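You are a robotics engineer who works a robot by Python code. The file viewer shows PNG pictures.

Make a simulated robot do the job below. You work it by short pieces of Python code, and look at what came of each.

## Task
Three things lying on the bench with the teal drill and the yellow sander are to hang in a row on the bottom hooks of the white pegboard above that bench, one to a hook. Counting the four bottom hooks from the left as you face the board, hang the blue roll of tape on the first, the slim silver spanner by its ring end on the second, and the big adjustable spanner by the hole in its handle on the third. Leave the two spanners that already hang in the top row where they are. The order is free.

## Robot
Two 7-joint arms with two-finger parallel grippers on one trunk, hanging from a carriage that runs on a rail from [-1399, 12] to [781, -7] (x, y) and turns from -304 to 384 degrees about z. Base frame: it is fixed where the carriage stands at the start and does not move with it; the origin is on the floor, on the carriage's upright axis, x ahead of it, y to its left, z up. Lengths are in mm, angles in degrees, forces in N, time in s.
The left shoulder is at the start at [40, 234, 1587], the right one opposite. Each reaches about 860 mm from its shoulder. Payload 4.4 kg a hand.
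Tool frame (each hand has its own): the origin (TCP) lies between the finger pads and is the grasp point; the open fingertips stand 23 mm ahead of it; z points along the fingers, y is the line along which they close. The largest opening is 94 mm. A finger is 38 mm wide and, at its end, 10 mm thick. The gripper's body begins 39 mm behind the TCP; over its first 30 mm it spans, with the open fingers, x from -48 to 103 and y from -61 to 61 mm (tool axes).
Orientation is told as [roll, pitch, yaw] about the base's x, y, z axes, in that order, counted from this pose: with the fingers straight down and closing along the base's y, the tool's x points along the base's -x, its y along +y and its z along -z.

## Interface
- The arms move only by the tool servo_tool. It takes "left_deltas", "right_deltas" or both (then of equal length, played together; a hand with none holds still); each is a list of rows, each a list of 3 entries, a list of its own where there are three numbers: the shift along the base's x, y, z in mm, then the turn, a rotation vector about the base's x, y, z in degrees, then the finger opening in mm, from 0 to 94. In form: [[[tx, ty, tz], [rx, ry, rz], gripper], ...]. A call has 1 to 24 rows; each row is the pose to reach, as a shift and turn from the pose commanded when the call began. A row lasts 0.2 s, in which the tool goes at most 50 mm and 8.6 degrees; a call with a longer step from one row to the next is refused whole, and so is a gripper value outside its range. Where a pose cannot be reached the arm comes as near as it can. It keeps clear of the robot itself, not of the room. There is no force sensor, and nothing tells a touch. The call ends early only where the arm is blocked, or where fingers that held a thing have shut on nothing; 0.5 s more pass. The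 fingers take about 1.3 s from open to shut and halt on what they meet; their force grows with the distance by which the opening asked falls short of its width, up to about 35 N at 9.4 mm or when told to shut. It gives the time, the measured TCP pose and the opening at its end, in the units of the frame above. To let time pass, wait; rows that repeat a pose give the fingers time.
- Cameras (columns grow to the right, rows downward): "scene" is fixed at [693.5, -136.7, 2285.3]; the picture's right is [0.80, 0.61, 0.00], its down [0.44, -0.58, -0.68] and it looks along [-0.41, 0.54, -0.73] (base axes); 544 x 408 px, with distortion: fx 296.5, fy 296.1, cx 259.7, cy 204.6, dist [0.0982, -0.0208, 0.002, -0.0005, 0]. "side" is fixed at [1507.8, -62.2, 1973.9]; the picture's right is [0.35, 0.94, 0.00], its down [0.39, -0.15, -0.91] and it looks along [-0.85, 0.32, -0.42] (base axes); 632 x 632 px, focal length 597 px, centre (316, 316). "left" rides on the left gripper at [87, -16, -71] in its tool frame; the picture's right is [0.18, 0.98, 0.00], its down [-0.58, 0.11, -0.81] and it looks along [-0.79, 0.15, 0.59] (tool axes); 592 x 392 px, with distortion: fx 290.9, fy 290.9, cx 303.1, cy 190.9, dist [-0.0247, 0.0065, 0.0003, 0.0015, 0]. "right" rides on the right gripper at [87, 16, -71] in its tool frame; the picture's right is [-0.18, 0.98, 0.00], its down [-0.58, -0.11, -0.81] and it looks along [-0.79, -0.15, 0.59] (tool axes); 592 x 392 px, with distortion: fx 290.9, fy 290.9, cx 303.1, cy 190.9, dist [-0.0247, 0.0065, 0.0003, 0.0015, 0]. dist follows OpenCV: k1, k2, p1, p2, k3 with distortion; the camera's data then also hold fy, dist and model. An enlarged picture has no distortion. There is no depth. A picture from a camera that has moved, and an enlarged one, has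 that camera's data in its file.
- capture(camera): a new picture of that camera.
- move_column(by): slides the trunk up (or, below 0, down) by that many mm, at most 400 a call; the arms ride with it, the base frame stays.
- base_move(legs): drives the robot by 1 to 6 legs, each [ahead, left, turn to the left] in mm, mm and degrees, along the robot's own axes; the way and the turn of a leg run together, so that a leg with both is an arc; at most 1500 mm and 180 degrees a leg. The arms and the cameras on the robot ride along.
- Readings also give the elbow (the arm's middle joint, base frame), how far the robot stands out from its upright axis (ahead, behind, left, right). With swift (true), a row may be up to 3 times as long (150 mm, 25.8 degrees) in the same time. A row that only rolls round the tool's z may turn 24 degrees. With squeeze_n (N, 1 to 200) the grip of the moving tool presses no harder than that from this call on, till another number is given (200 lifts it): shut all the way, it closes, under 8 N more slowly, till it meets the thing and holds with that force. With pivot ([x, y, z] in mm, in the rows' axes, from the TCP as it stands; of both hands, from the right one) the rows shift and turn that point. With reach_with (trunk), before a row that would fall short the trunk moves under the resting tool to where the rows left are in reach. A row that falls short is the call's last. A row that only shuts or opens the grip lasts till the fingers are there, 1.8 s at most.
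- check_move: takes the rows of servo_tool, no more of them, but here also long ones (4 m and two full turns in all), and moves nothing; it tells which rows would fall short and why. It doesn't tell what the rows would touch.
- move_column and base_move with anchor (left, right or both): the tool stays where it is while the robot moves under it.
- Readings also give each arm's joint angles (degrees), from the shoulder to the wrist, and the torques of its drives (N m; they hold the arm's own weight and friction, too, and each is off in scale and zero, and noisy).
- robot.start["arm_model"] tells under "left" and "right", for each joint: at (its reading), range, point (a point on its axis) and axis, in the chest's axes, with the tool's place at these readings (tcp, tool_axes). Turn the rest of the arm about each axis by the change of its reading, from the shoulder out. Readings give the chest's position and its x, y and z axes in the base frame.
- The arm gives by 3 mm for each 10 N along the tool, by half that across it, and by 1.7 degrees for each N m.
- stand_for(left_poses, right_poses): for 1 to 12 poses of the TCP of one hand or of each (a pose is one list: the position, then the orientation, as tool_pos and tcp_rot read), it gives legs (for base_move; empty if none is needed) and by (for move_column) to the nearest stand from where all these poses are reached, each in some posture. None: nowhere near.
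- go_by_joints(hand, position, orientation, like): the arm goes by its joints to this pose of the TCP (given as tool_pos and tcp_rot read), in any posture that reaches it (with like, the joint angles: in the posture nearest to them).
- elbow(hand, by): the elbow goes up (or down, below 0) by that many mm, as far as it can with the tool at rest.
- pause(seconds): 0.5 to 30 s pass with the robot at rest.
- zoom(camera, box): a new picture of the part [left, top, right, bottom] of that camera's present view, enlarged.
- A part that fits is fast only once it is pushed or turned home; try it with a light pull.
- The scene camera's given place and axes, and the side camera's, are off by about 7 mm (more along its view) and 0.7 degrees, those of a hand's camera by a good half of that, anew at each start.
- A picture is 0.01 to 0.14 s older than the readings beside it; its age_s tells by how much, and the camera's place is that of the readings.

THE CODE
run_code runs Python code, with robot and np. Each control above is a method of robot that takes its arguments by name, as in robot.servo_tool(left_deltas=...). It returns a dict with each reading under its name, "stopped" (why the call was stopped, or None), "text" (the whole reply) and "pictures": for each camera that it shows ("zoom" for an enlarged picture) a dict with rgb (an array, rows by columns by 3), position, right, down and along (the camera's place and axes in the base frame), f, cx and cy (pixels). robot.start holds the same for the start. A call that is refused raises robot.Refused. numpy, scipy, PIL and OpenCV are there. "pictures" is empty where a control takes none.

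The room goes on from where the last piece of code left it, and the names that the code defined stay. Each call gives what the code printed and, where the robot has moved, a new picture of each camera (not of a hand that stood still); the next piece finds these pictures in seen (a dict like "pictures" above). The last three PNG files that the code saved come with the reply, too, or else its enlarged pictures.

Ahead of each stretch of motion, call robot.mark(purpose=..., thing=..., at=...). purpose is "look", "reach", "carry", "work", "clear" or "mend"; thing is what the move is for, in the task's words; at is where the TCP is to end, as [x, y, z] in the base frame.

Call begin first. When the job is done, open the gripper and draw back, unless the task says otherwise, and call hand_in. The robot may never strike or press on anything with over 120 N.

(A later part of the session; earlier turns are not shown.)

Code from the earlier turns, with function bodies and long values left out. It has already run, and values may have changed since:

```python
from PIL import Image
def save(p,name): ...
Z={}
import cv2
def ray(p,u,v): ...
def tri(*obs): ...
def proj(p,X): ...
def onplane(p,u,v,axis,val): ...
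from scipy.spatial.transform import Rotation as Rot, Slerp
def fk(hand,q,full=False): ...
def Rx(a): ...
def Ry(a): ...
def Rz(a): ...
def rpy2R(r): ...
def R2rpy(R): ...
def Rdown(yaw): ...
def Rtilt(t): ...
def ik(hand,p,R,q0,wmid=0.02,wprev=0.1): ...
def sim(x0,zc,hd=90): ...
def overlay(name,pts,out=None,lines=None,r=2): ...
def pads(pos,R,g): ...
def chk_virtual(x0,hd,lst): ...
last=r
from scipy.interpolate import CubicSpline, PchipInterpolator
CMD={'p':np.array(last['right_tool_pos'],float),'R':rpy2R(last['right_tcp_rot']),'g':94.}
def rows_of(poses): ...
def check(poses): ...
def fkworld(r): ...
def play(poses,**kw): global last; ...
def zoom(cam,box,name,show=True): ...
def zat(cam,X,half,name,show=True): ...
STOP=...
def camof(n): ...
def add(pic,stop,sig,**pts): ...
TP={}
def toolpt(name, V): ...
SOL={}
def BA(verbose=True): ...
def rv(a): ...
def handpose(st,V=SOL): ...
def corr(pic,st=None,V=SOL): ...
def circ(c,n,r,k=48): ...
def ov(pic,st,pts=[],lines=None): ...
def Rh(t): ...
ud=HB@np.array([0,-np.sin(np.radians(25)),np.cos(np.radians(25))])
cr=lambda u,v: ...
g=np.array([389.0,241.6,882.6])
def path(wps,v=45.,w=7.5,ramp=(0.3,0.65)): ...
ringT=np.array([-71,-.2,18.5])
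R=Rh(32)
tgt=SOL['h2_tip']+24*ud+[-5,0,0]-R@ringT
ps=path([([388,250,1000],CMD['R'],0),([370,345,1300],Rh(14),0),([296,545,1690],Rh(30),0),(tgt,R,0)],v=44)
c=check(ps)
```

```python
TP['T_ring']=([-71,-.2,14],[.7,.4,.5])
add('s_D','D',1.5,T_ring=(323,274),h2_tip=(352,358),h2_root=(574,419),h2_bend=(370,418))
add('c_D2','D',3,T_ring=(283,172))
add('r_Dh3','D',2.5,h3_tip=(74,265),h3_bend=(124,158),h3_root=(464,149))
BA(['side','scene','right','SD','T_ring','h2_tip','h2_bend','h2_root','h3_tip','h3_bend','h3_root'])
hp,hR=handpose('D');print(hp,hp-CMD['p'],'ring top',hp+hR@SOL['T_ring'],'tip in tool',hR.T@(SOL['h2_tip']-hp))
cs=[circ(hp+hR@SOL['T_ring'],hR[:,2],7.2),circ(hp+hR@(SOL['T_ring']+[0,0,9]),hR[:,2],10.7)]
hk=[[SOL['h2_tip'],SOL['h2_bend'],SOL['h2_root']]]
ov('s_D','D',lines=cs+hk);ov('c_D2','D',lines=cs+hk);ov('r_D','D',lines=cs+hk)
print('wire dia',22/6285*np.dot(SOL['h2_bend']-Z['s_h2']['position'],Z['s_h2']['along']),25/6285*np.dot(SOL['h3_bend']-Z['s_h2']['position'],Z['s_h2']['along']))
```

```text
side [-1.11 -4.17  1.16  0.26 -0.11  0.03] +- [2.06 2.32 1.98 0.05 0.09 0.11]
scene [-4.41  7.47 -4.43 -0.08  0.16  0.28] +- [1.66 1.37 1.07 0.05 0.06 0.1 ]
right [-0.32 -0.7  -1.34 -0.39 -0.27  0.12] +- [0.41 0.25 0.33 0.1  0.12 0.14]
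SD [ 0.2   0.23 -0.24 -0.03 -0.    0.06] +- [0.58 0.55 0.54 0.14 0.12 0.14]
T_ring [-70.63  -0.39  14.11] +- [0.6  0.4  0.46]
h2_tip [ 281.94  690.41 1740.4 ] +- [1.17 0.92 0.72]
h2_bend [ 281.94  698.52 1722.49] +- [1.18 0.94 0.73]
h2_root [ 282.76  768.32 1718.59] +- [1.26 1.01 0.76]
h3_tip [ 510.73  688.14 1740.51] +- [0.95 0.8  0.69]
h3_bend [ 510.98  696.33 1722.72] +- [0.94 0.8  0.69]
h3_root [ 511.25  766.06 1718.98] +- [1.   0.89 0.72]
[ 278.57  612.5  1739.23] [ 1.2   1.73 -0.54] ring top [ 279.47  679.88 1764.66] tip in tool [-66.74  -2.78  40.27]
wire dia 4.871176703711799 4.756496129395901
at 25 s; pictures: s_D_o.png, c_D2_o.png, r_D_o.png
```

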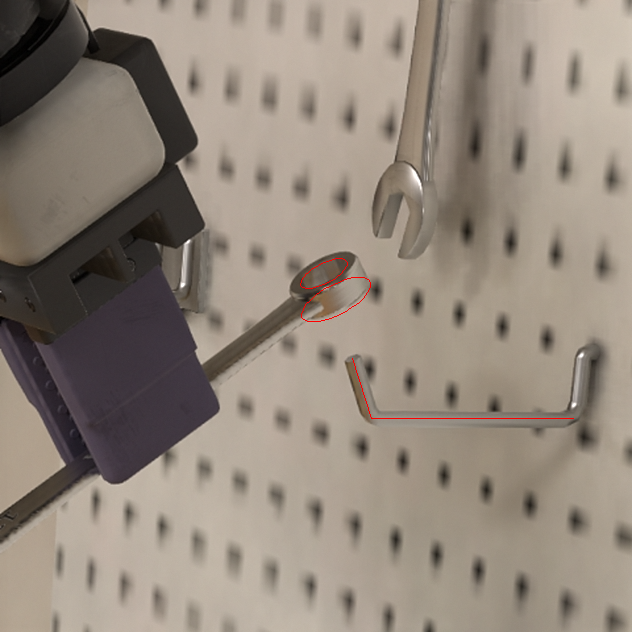

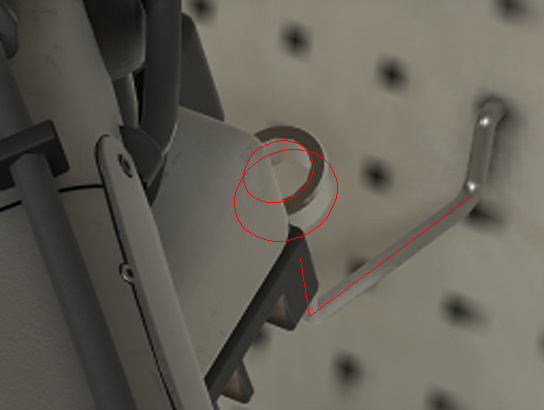

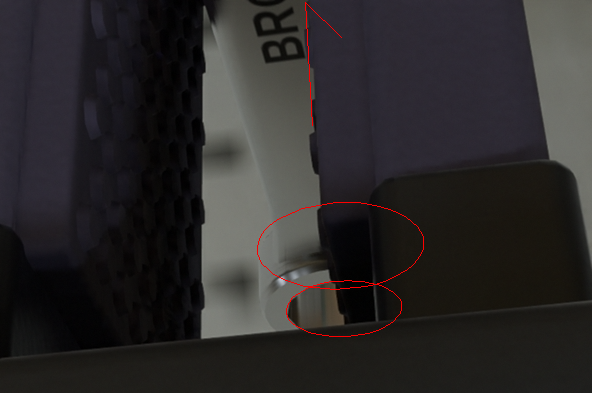

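```python
CMD['p']=hp.copy()
ringT=SOL['T_ring']+[0,0,4.5]
def unit(v):return v/np.linalg.norm(v)
T2,B2,R2=SOL['h2_tip'].copy(),SOL['h2_bend'].copy(),SOL['h2_root'].copy()
u2=unit(T2-B2);s2=unit(R2-B2)
def rp(Mp,a,g=0,pt=None):
    R=Rh(a);return (np.array(Mp)-R@(ringT if pt is None else pt),R,g)
ps=[rp(T2+d*u2+[dx,0,0],a) for d,dx,a in [(19,-1,32),(12,0,32),(7,0,32),(3,0,32.5),(-1,0,33.5),(-4.5,0,35),(-7,0,36)]]
print(check(ps))
play(ps);STOP['H']=(CMD['p'].copy(),CMD['R'].copy())
zat('side',T2+[0,5,-5],25,'s_H');zat('scene',T2,15,'c_H');zoom('right',[255,165,375,245],'r_H')
```

```text
every row is in reach
t 27.1 cmd [ 280.96  625.22 1707.57] read-cmd [-0.26 -0.22  0.43] fk-cmd [-0.95 -1.23  0.78] rot [-0.3   0.08 -0.04] gap 13.2
  q [117.4, 38.1, -90.1, 87.5, 83.3, -84.9, 50.6] tau [19.31, -2.79, 10.25, -1.78, -0.52, 0.47, 0.35] elbow [507.2, 323.1, 1731.0] chest [69.7, -0.7, 1587.5]
at 27 s; pictures: scene, right, side, s_H.png, c_H.png, r_H.png
```

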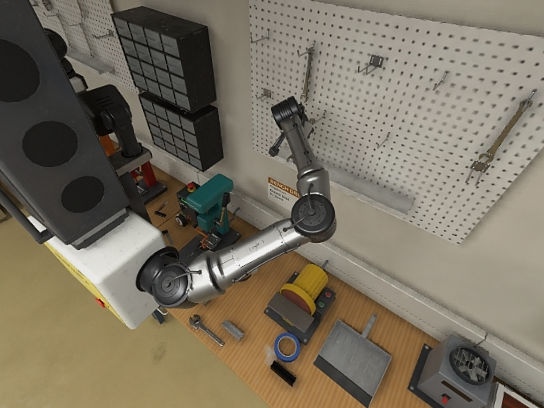

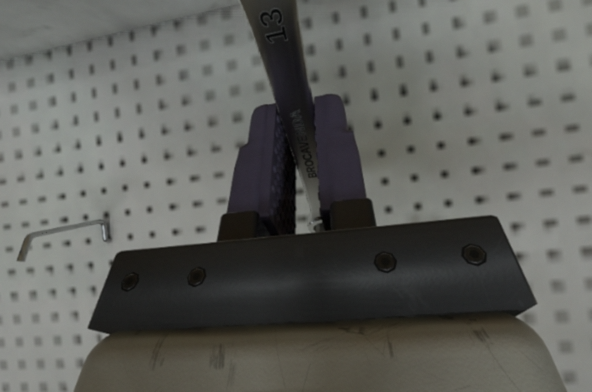

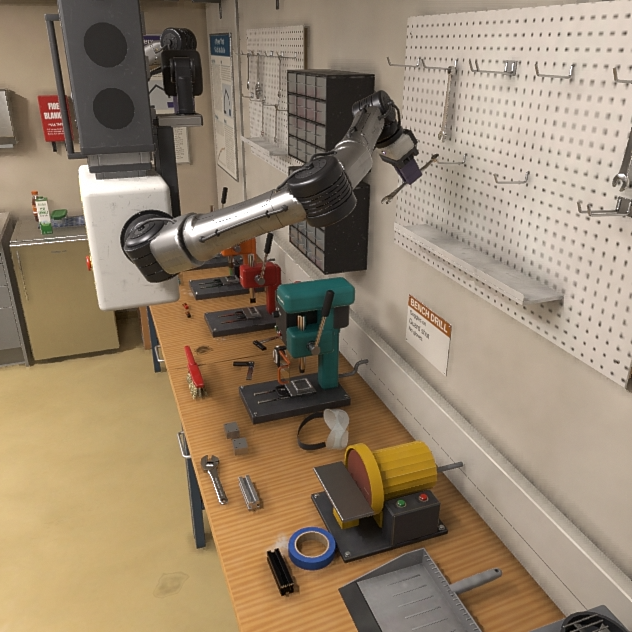

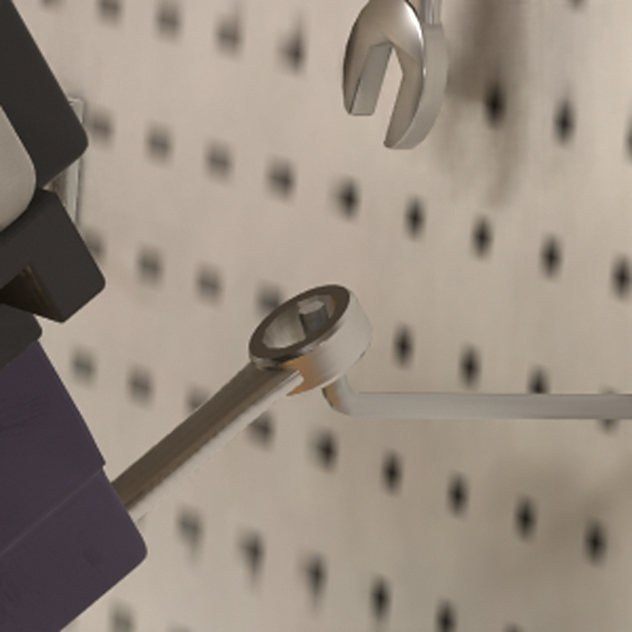

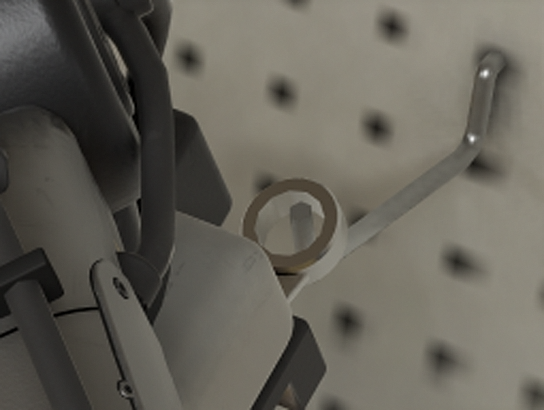

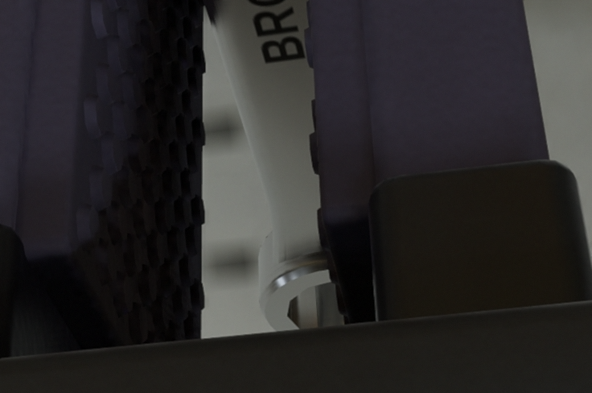

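```python
a,_=tri((corr('s_H'),300,323),(corr('c_H'),289,224));b,_=tri((corr('s_H'),312,306),(corr('c_H'),301,209))
exp=CMD['p']+CMD['R']@SOL['T_ring']-T2
err=(a-b)-exp;print(a,b,a-b,exp,err)
assert np.linalg.norm(err)<3.5
CMD['p']=CMD['p']+err*[.6,.9,.9]
bis=unit(u2+s2);dn=np.array([0,0,-1.])
key=[(B2+10*u2,39),(B2+7.5*u2,43),(B2+5*u2+.3*bis,47),(B2+2.5*u2+.8*bis,51.5),(B2+1.5*bis,56),(B2+2.5*s2+.8*bis,60.5),(B2+5*s2+.3*bis,65),(B2+8*s2,69.5),(B2+11*s2,74),(B2+15*s2,78.5),(B2+19*s2+.5*dn,83),(B2+23*s2+1.5*dn,87),(B2+25*s2+2.5*dn,89.5),(B2+25*s2+3.2*dn,90)]
ps=[rp(m,a_) for m,a_ in key]
c=check(ps);print(c);assert 'every row' in c
play(ps);STOP['I']=(CMD['p'].copy(),CMD['R'].copy())
zat('side',B2+[0,15,0],25,'s_I');zat('scene',B2+[0,20,0],15,'c_I');zat('side',B2+[0,-20,-90],75,'s_I2')
```

```text
[ 280.53  689.04 1737.44] [ 282.06  690.43 1740.76] [-1.52 -1.39 -3.32] [-0.02  0.24 -2.74] [-1.5  -1.63 -0.58]
every row is in reach
t 30.2 cmd [ 281.69  704.86 1647.26] read-cmd [0.91 0.04 0.54] fk-cmd [ 0.97  1.51 -0.86] rot [-0.2   0.04  0.1 ] gap 13.2
  q [99.5, 42.8, -93.6, 98.3, 8.8, -56.2, 87.7] tau [20.22, -1.19, 11.61, -0.24, -0.95, -0.08, 0.38] elbow [535.6, 336.5, 1633.6] chest [70.6, 0.1, 1585.8]
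at 30 s; pictures: scene, right, side, s_I.png, c_I.png, s_I2.png
```

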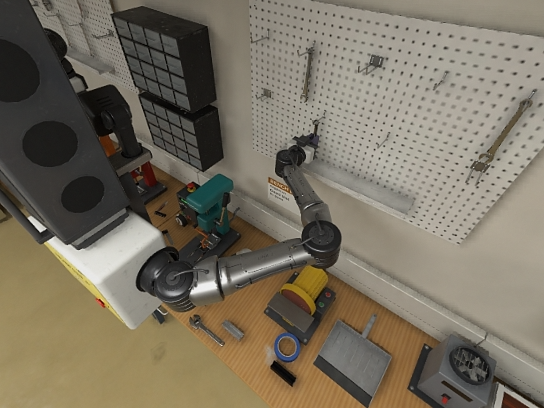

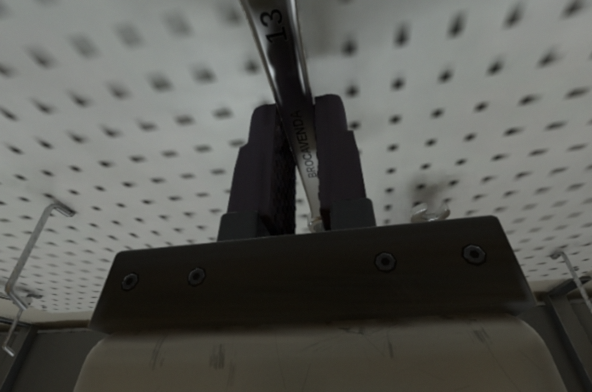

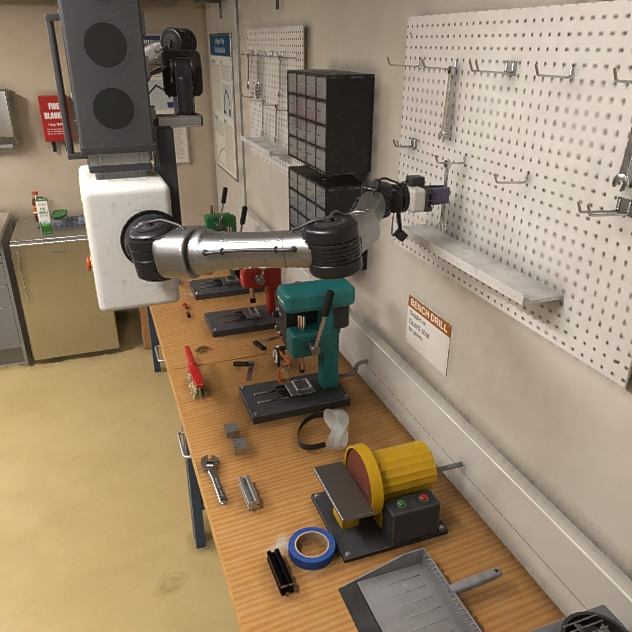

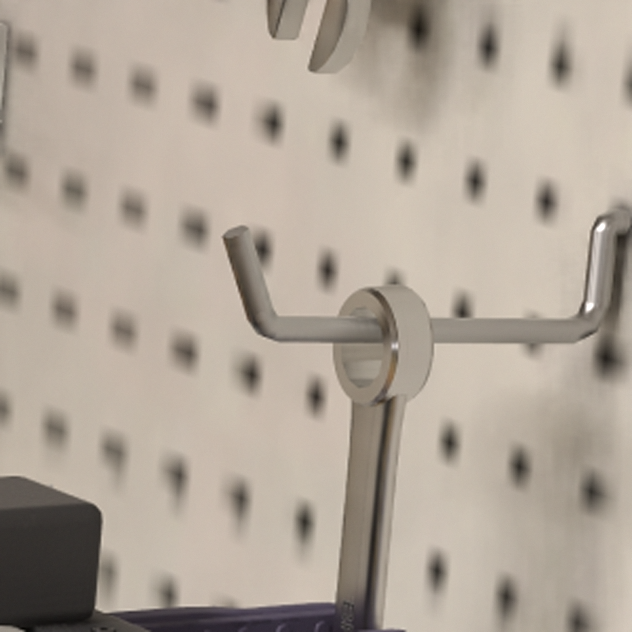

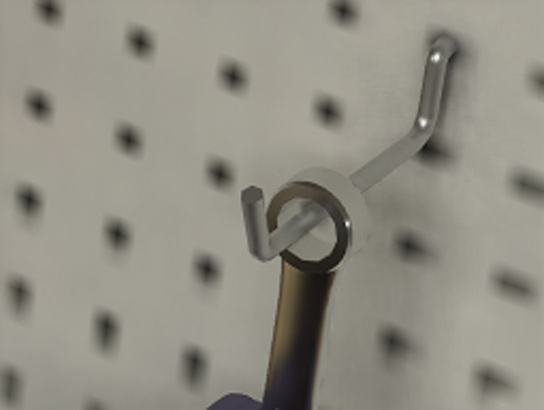

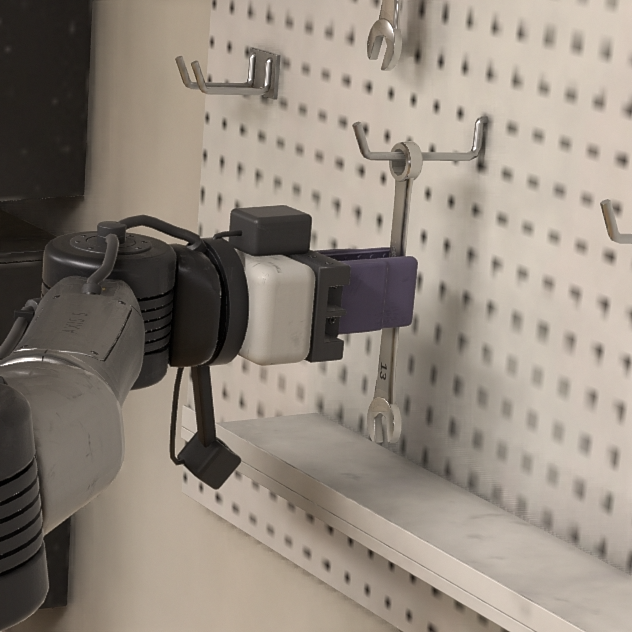

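```python
zoom('right',[0,190,180,310],'r_Ih3')
p0=CMD['p'].copy();R=CMD['R']
robot.mark(purpose='clear',thing='slim silver spanner',at=list(map(float,p0+[0,-70,0])))
play([(p0+[0,0,-.8],R,0),(p0+[0,0,-.8],R,36),(p0+[0,-10,-.8],R,40),(p0+[0,-35,-1],R,44),(p0+[0,-70,-3],R,46)])
zat('side',B2+[0,-20,-90],75,'s_J');zat('scene',B2+[0,20,-60],40,'c_J')
```

```text
t 32.3 cmd [ 281.69  634.86 1644.26] read-cmd [0.41 0.54 0.64] fk-cmd [1.01 1.1  0.67] rot [-0.09  0.05 -0.2 ] gap 46.4
  q [100.4, 48.8, -93.3, 113.8, 8.9, -66.1, 88.5] tau [17.46, -1.88, 10.65, -0.17, -0.96, -0.01, 0.27] elbow [562.0, 311.2, 1635.3] chest [70.6, 0.1, 1586.1]
at 32 s; pictures: scene, right, side, r_Ih3.png, s_J.png, c_J.png
```

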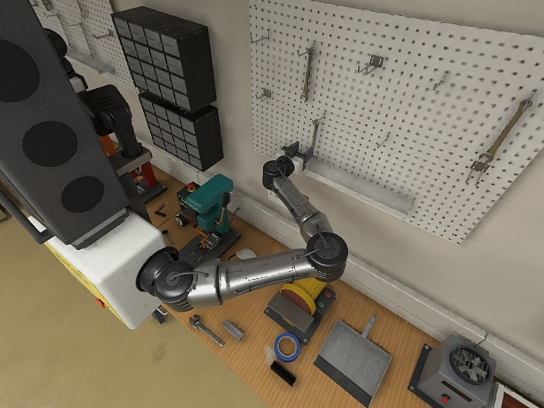

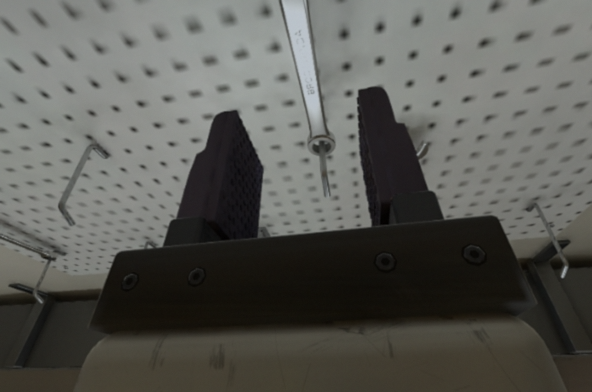

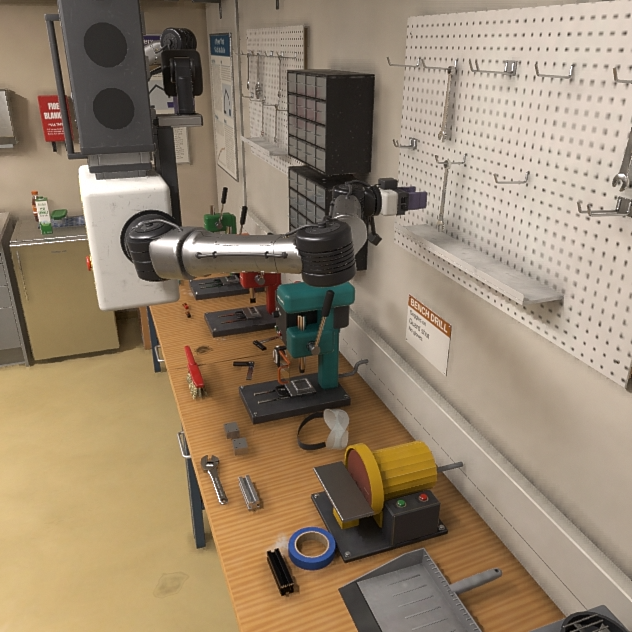

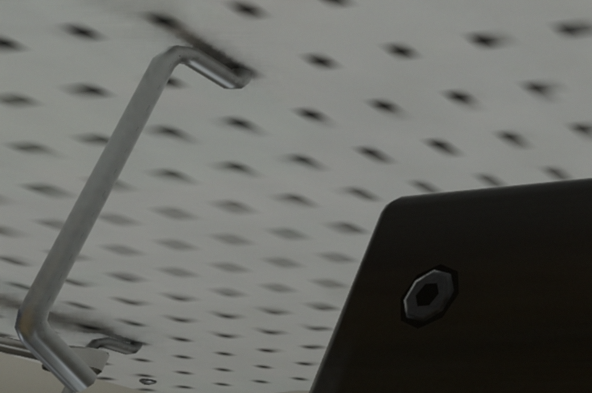

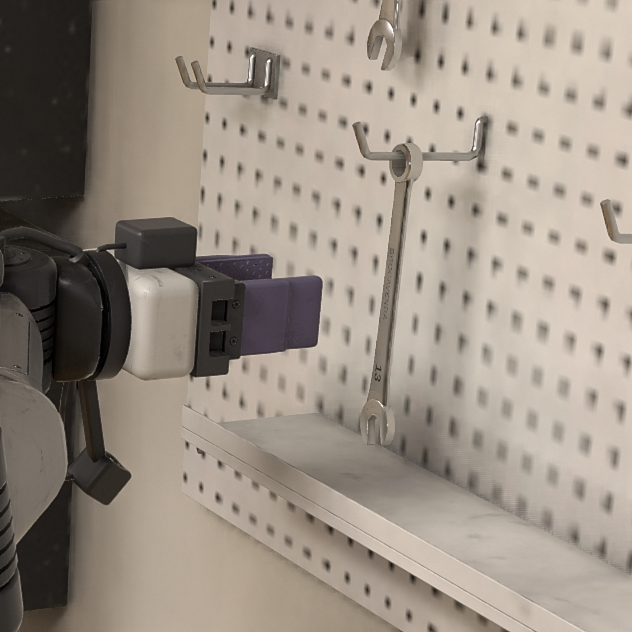

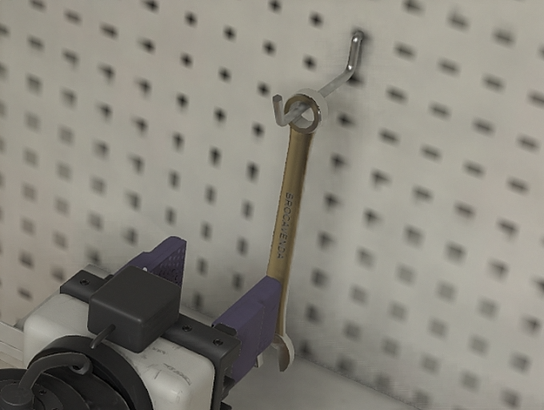

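```python
CMD['p']=CMD['p']+[.7,.7,.2]
STOP['J']=(CMD['p'].copy(),CMD['R'].copy());STOP['I']=(STOP['I'][0]+[.7,.7,.2],STOP['I'][1])
zoom('right',[15,135,165,235],'r_Jh3');zoom('right',[260,122,380,202],'r_Jh2')
def ortho(p,x0,x1,y0,y1,z,sc=4):
    xs=np.arange(x0,x1,1/sc);ys=np.arange(y1,y0,-1/sc);X,Y=np.meshgrid(xs,ys)
    D=np.stack([X,Y,np.full_like(X,z)],-1)-p['position']
    u=p['cx']+p['f']*(D@p['right'])/(D@p['along']);v=p['cy']+p['f']*(D@p['down'])/(D@p['along'])
    im=cv2.remap(p['rgb'],u.astype('f4'),v.astype('f4'),cv2.INTER_CUBIC)
    for x in range(int(np.ceil(x0/20)*20),x1,20):cv2.line(im,(int((x-x0)*sc),0),(int((x-x0)*sc),8),(0,255,0));cv2.putText(im,str(x),(int((x-x0)*sc)-10,20),0,.4,(0,255,0))
    for y in range(int(np.ceil(y0/20)*20),y1,20):cv2.line(im,(0,int((y1-y)*sc)),(8,int((y1-y)*sc)),(0,255,0));cv2.putText(im,str(y),(10,int((y1-y)*sc)+4),0,.4,(0,255,0))
    return im
Image.fromarray(np.vstack([ortho(corr('c_adj'),45,285,105,185,875),ortho(corr('c_adj'),45,285,105,185,869),ortho(corr('s_adj'),45,285,105,185,869)])).save('ortho.png')
```

```text
at 32 s; pictures: r_Jh3.png, r_Jh2.png, ortho.png
```

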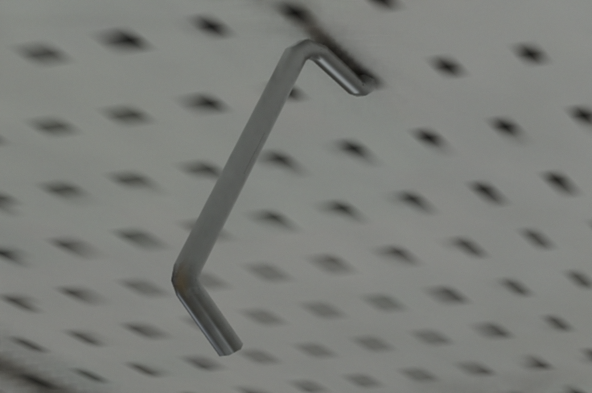

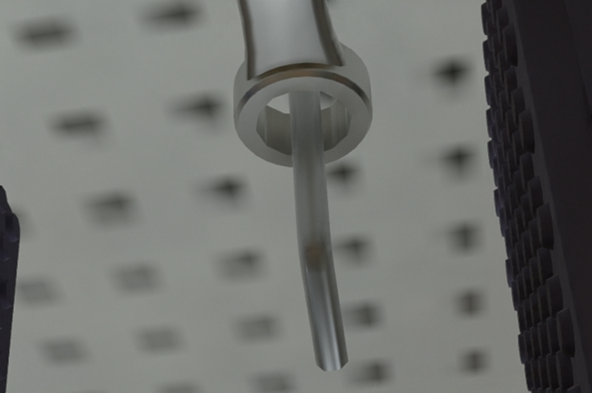

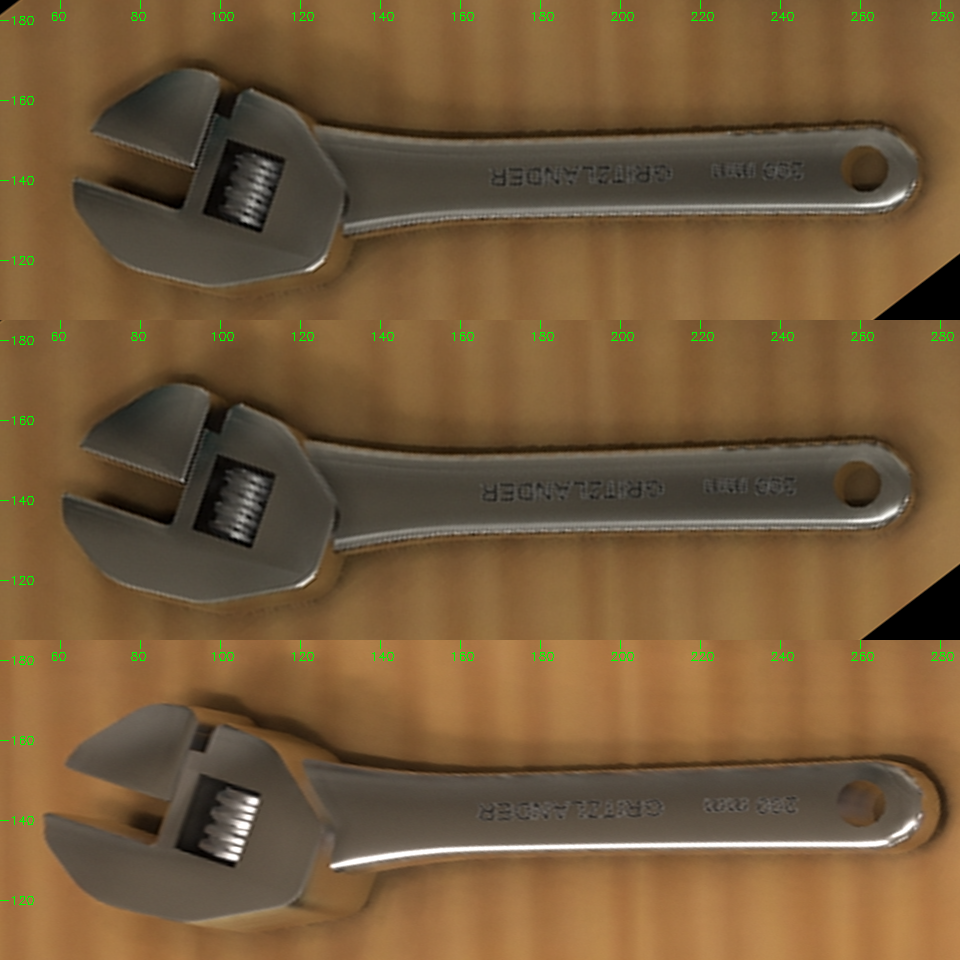

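```python
add('r_Jh3','J',2.5,h3_tip=(230,349),h3_bend=(184,277),h3_root=(301,48))
add('r_Ih3','I',2.5,h3_tip=(82,384),h3_bend=(29,327),h3_root=(170,53))
add('r_Jh2','J',3,h2_tip=(332,362),h2_bend=(314,254))
BA(['side','scene','right','SJ','SI','h3_tip','h3_bend','h3_root','adj_hole','adj_jaw1','lipR','shRf','shRb'])
ps=path([([290,560,1590],Rz(-5)@Rtilt(80),46),([270,400,1300],Rz(-35)@Rtilt(42),46),([180,165,1000],Rz(-82)@Rtilt(4),46),([167,142,950],Rdown(1.3),46)],v=47,w=8,ramp=(.5,))
c=check(ps);print(len(ps),c)
def simq(ps,every=3):
    C=np.array(last['chest position']);H=np.array(last['chest axes']).T;q=np.array(last['right_joint angles'])
    for i,(p,R,g) in enumerate(ps):
        q,e=ik('right',H.T@(p-C),H.T@R,q)
        if i%every==0 or i==len(ps)-1:print(i,np.round(p),np.round(q),round(e,1),'elbow',np.round(C+H@fk('right',q,True)[2][3]))
simq(ps)
```

```text
side [-1.14 -4.78  0.75  0.26 -0.09  0.  ] +- [1.88 2.04 1.82 0.05 0.08 0.09]
scene [-4.3   7.24 -4.69 -0.07  0.18  0.25] +- [1.58 1.27 0.95 0.05 0.06 0.09]
right [-0.28 -0.67 -1.29 -0.4  -0.29  0.14] +- [0.39 0.22 0.32 0.09 0.12 0.12]
SJ [-0.02 -0.53  0.1   0.05 -0.03 -0.11] +- [0.51 0.53 0.52 0.14 0.12 0.13]
SI [-0.2   0.56 -0.06 -0.02 -0.    0.17] +- [0.57 0.58 0.53 0.14 0.12 0.15]
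h3_tip [ 511.19  687.99 1740.36] +- [0.74 0.61 0.59]
h3_bend [ 511.23  696.24 1722.7 ] +- [0.73 0.62 0.59]
h3_root [ 512.03  765.48 1719.  ] +- [0.76 0.68 0.6 ]
adj_hole [259.32 144.34 868.62] +- [1.23 0.68 1.32]
adj_jaw1 [ 63.62 140.91 874.4 ] +- [1.52 0.85 1.5 ]
lipR [ 666.21  672.64 1542.29] +- [0.82 0.88 0.75]
shRf [ 666.59  671.97 1528.56] +- [0.83 0.89 0.76]
shRb [ 667.07  769.67 1528.02] +- [0.91 0.96 0.76]
20 every row is in reach
0 [ 285.  616. 1633.] [100.  50. -93. 118.  11. -70.  88.] 0.0 elbow [ 571.  304. 1630.]
3 [ 289.  520. 1536.] [ 94.  52. -95. 135.  19. -93.  96.] 0.1 elbow [ 579.  298. 1602.]
6 [ 281.  458. 1412.] [  81.   47.  -98.  138.   23. -107.  112.] 0.1 elbow [ 555.  319. 1540.]
9 [ 269.  394. 1291.] [  66.   42. -101.  134.   27. -111.  128.] 0.0 elbow [ 530.  316. 1461.]
12 [ 243.  309. 1185.] [  48.   39. -100.  130.   25. -108.  149.] 0.0 elbow [ 512.  274. 1375.]
15 [ 207.  222. 1084.] [ 30.  35. -96. 121.  19. -96. 162.] 0.0 elbow [ 494.  201. 1303.]
18 [172. 151. 971.] [ 12.  31. -87. 103.  13. -75. 170.] 0.0 elbow [ 468.  113. 1255.]
19 [167. 142. 950.] [  8.  29. -84.  99.  11. -71. 171.] 0.0 elbow [ 460.   94. 1248.]
at 32 s; pictures: scene, side
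```

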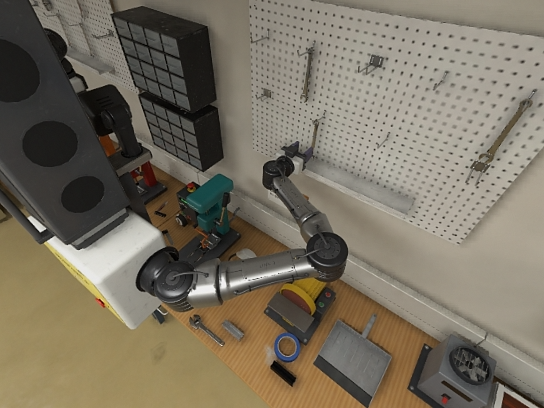

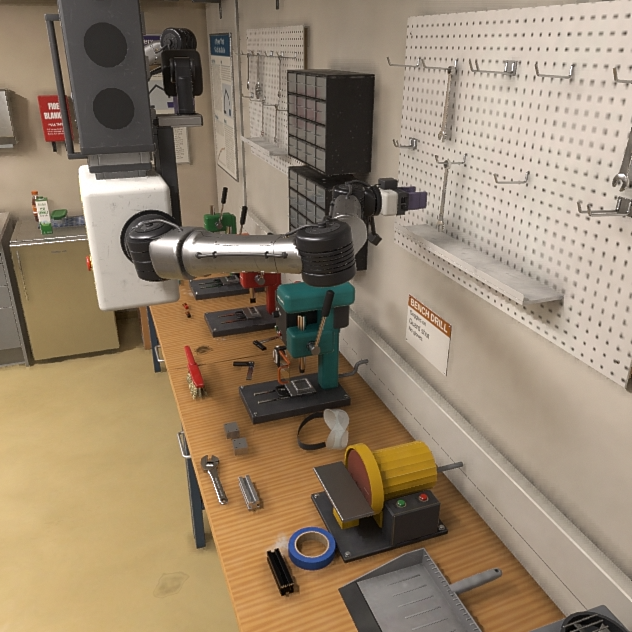

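```python
c=check(ps+[(np.array([167,142,883.5]),Rdown(1.3),40)]);print(c);assert 'every row' in c
robot.mark(purpose='reach',thing='big adjustable spanner',at=[167,142,884])
play(ps);STOP['K']=(CMD['p'].copy(),CMD['R'].copy())
zat('right',SOL['adj_hole'],50,'r_K');zat('side',[200,143,900],42,'s_K');zoom('right',[200,0,420,146],'r_K2')
```

```text
every row is in reach
t 36.8 cmd [167. 142. 950.] read-cmd [-0.7 -1.8 -1.7] fk-cmd [ 0.43 -1.3  -1.77] rot [0.1 0.  0. ] gap 46.4
  q [-5.0, 26.4, -66.9, 98.8, 5.5, -72.6, 156.9] tau [-0.06, 1.42, 1.95, 8.08, 0.07, 0.02, 0.39] elbow [447.3, 22.0, 1237.0] chest [70.6, 0.2, 1585.5]
at 37 s; pictures: scene, right, side, r_K.png, s_K.png, r_K2.png
```

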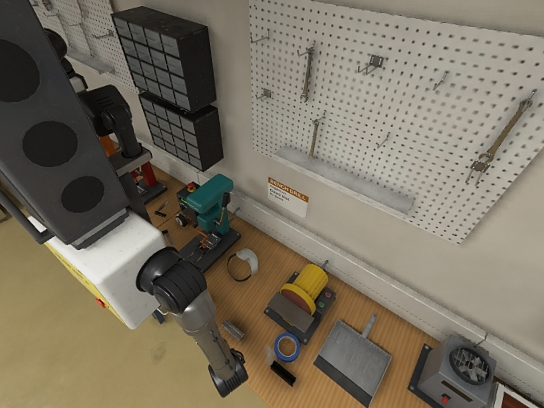

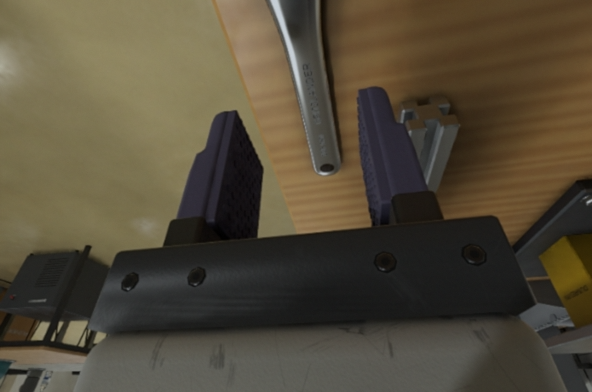

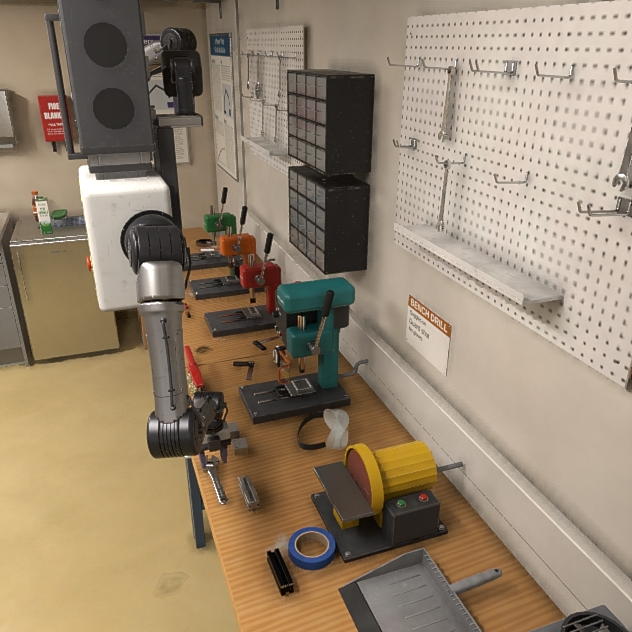

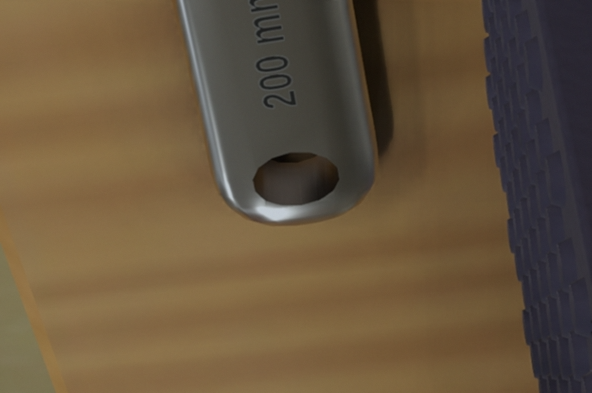

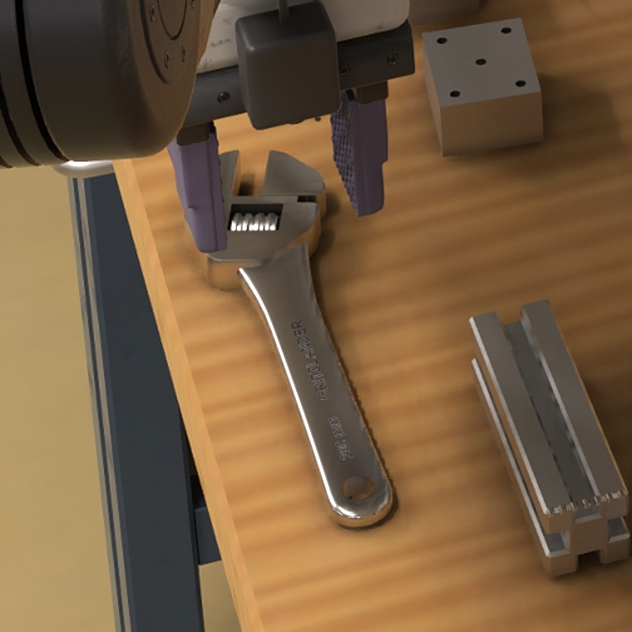

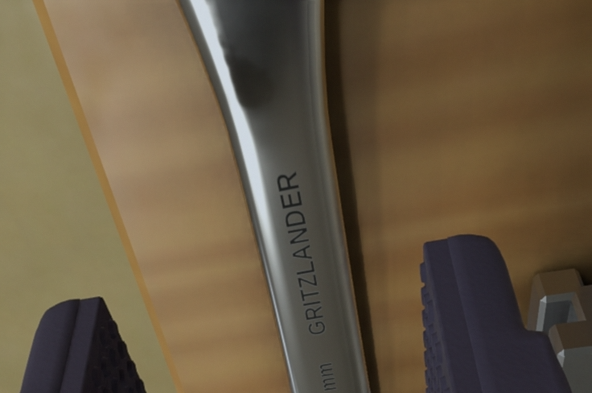

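```python
STOP['K']=(CMD['p']+[0,-1.3,-1.2],CMD['R'].copy())
add('r_K','K',2,adj_hole=(296.5,179),adj_2=(280,101))
add('s_K','K',1.5,adj_hole=(358,488),T_sm1=(224,97),T_sm3=(392,60),adj_2=(345,456),adj_R=(298,325),**{'T_fmp_46.3':(361,216),'T_fmm_46.3':(227,248)})
add('r_K2','K',2.5,adj_R=(288,181))
add('c_adj',None,2,adj_R=(259,220))
BA(['SK','adj_hole','adj_2','adj_R','adj_jaw1','adj_jaw2','adj_win1','adj_neckL','slim_ring'])
hp,hR=handpose('K');print(hp,hp-CMD['p']);c=SOL['adj_hole'];p=corr('r_K','K')
for uv in [(253,182),(340,176),(294,153),(298,205),(298,226)]:print(onplane(p,*uv,2,c[2])-c)
print('far wall bottom',onplane(p,294,163,0,c[0]+5.8))
for uv in [(179,0),(355,0),(207,150),(378,150)]:print(onplane(p,*uv,2,c[2]-3.5))
p=corr('r_K2','K')
for uv in [(177,0),(325,0),(218,100),(328,100),(247,200),(342,200),(291,392),(370,392)]:print(onplane(p,*uv,2,SOL['adj_R'][2]-3.5))
print('hole to jaw',np.linalg.norm((SOL['adj_hole']-SOL['adj_jaw1'])[:2]))
```

```text
SK [-0.05 -0.28 -0.1   0.02  0.01 -0.04] +- [0.51 0.44 0.47 0.13 0.14 0.14]
adj_hole [259.23 144.52 868.38] +- [0.58 0.46 0.61]
adj_2 [242.67 143.94 869.13] +- [0.68 0.5  0.66]
adj_R [168.47 142.18 870.41] +- [0.66 0.56 0.77]
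adj_jaw1 [ 63.77 141.05 874.54] +- [1.45 0.71 1.44]
adj_jaw2 [ 67.62 153.28 873.69] +- [1.45 0.72 1.44]
adj_win1 [ 95.18 131.96 874.57] +- [1.42 0.69 1.41]
adj_neckL [128.25 128.56 869.26] +- [1.36 0.66 1.38]
slim_ring [404.46 302.72 869.41] +- [0.46 0.49 0.58]
[166.95 140.42 948.7 ] [-0.05 -1.58 -1.3 ]
[-0.42 -5.92  0.  ]
[0.39 5.87 0.  ]
[-5.38  0.19  0.  ]
[ 5.54 -0.36  0.  ]
[10.15 -0.82  0.  ]
far wall bottom [265.03 144.02 860.44]
[227.07 133.39 864.88]
[230.82 154.78 864.88]
[255.16 132.87 864.88]
[259.21 155.86 864.88]
[133.25 127.77 866.91]
[137.68 153.74 866.91]
[151.47 130.98 866.91]
[155.12 152.28 866.91]
[173.45 132.35 866.91]
[176.99 152.86 866.91]
[233.31 132.87 866.91]
[237.15 154.77 866.91]
hole to jaw 195.4878962413815
at 37 s; pictures: none, as the robot has not moved
```

```python
CMD['p']=hp.copy()+[0,.4,.4]
R=Rdown(1.45);g=np.array([166,142.0,883.7])
ps=path([(g+[0,0,5],R,36)],v=30,ramp=(.6,))+[(g,R,33),(g,R,0)]
c=check(ps);print(len(ps),c);assert 'every row' in c
play(ps,squeeze_n=18);STOP['M']=(CMD['p'].copy(),CMD['R'].copy())
zoom('right',[200,0,380,120],'r_M1');zoom('right',[245,130,395,230],'r_M2');zat('side',[180,143,880],42,'s_M')
```

```text
5 every row is in reach
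t 38.6 cmd [166.  142.  883.7] read-cmd [-0.8 -0.2  1.2] fk-cmd [ 0.33  0.2  -0.05] rot [-0.1  -0.2  -0.15] gap 23.2
  q [-6.1, 20.4, -63.1, 83.1, 4.1, -62.5, 152.1] tau [0.37, 0.18, 1.55, 7.13, -0.06, 0.06, 0.36] elbow [405.6, 15.8, 1225.4] chest [70.6, 0.1, 1585.3]
at 39 s; pictures: scene, right, side, r_M1.png, r_M2.png, s_M.png
```

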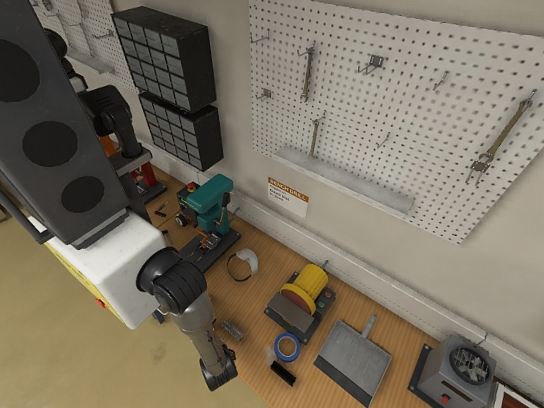

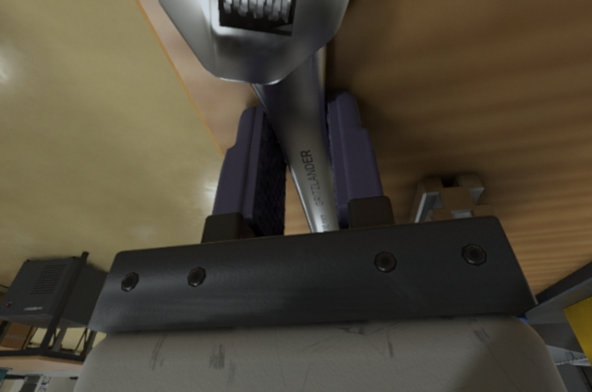

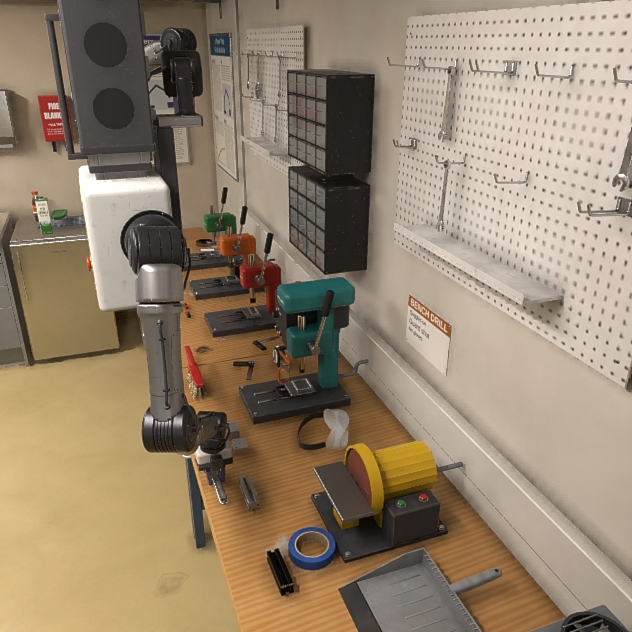

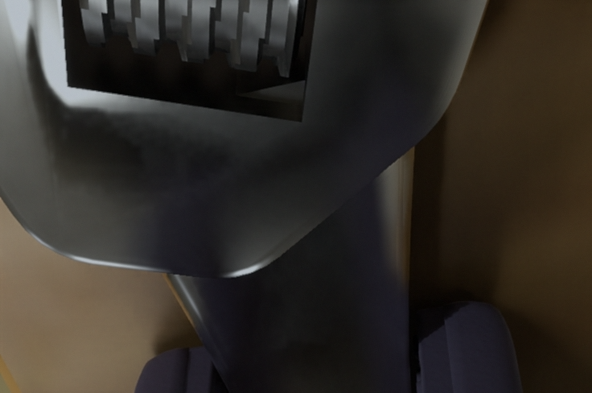

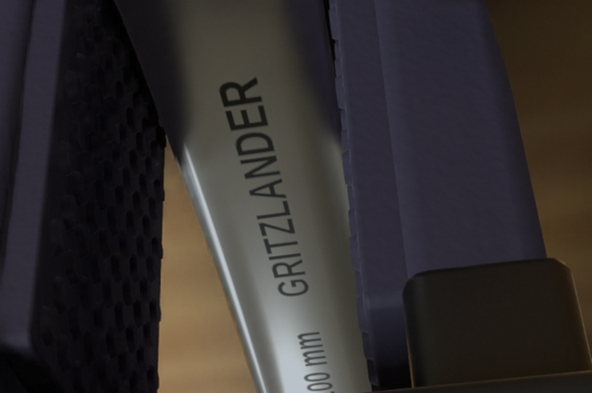

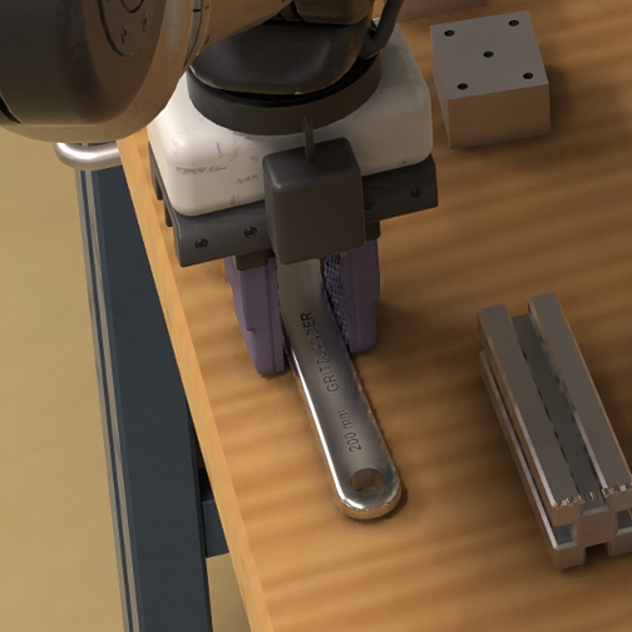

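```python
robot.mark(purpose='carry',thing='big adjustable spanner',at=[511,690,1628])
play([(g+[0,0,z],R,0) for z in (2,6,12,20,29,37,42)]);STOP['N']=(CMD['p'].copy(),CMD['R'].copy())
zoom('right',[200,0,380,120],'r_N1');zoom('right',[245,130,395,230],'r_N2');zat('side',[180,143,920],42,'s_N')
```

```text
t 40.4 cmd [166.  142.  925.7] read-cmd [-0.4  1.9  1.7] fk-cmd [-0.97  0.8   0.55] rot [-0.1  -0.2  -0.15] gap 23.1
  q [-7.0, 23.6, -62.9, 93.8, 4.5, -69.8, 153.0] tau [0.48, -0.11, 1.55, 7.93, 0.12, -0.01, 0.14] elbow [429.0, 12.5, 1231.5] chest [69.9, -1.1, 1584.2]
at 40 s; pictures: scene, right, side, r_N1.png, r_N2.png, s_N.png
```

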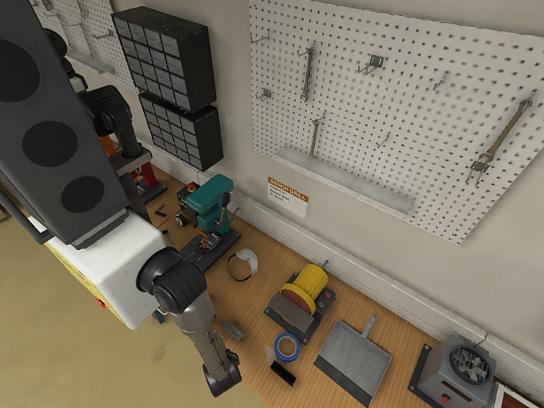

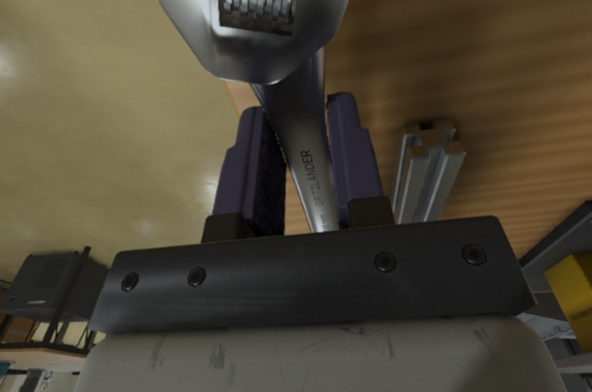

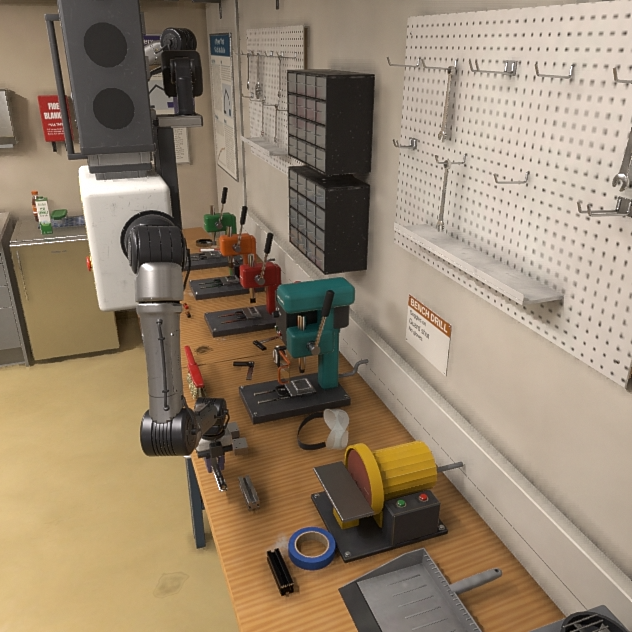

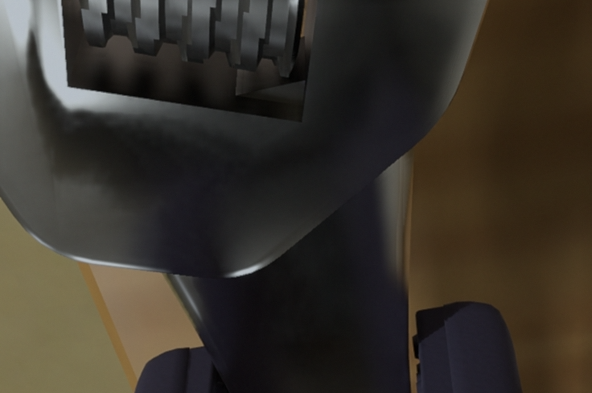

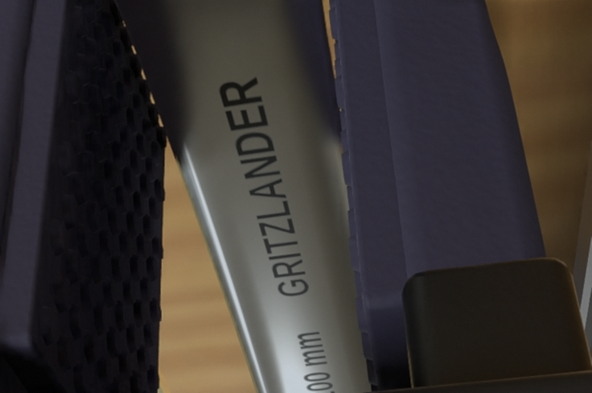

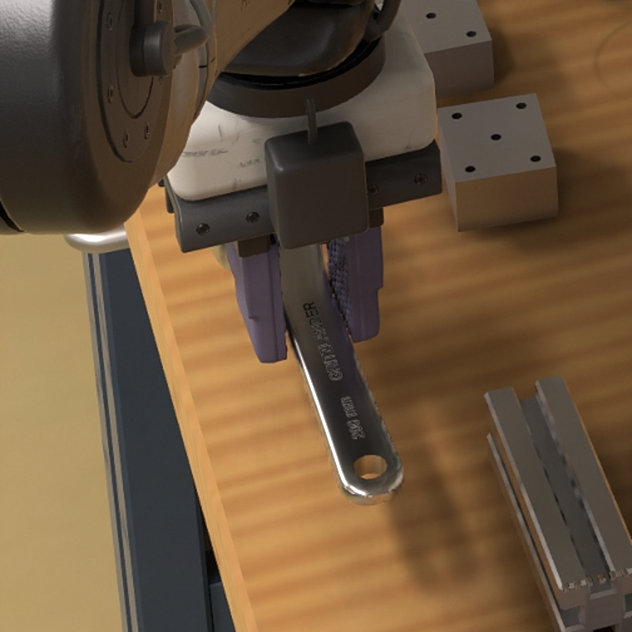

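```python
TP['T_hole']=([-93.3,0,15.3],[.7,1,.6])
add('s_M','M',1.5,T_hole=(367,479),T_sm0=(201,244),T_sm1=(251,233),T_sm3=(416,192))
add('s_N','N',1.5,T_hole=(371,467),T_sm0=(202,229),T_sm1=(252,217),T_sm3=(420,178))
BA(['SM','SN','T_hole'])
holeT=SOL['T_hole']+[0,0,4]
def Ra(a,phi):return Rh(a+1.25)@Rz(phi)
def hpz(Mp,a,phi,g=0):
    R=Ra(a,phi);return (np.array(Mp)-R@holeT,R,g)
T3,B3,R3=SOL['h3_tip'].copy(),SOL['h3_bend'].copy(),SOL['h3_root'].copy();u3=unit(T3-B3);s3=unit(R3-B3)
tg=hpz(T3+15*u3,31,18)
ps=path([([205,180,1050],Rdown(12),0),([390,350,1330],Rx(14)@Rdown(42),0),([470,525,1655],Rx(29)@Rdown(67),0),tg],v=46)
c=check(ps);print(tg[0],len(ps),c);assert 'every row' in c
c=check(ps[::2]+[tg,hpz(B3,56,15),hpz(B3+10*s3,77,0)]);print(c);assert 'every row' in c
play(ps);STOP['P']=(CMD['p'].copy(),CMD['R'].copy())
zoom('right',[245,130,395,230],'r_P2');zat('side',T3+[0,-5,5],30,'s_P');zat('scene',T3+[0,-3,8],18,'c_P')
```

```text
SM [-0.2   0.16  0.28 -0.01 -0.02  0.  ] +- [0.53 0.4  0.49 0.14 0.15 0.14]
SN [-0.36  1.04  0.82 -0.03 -0.03  0.03] +- [0.57 0.43 0.56 0.14 0.15 0.15]
T_hole [-93.81   0.39  15.7 ] +- [0.62 0.44 0.53]
[ 481.65  595.82 1722.88] 24 every row is in reach
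every row is in reach
t 45.6 cmd [ 481.65  595.82 1722.88] read-cmd [-0.35  2.28  2.02] fk-cmd [-2.28  1.68  0.86] rot [-0.23 -0.03 -0.25] gap 23.1
  q [96.7, 50.6, -51.0, 81.3, 70.3, -105.7, 41.4] tau [18.38, -0.91, 9.38, 2.2, -0.3, 0.83, 0.35] elbow [575.4, 293.2, 1636.3] chest [68.8, -0.8, 1585.4]
at 46 s; pictures: scene, right, side, r_P2.png, s_P.png, c_P.png
```

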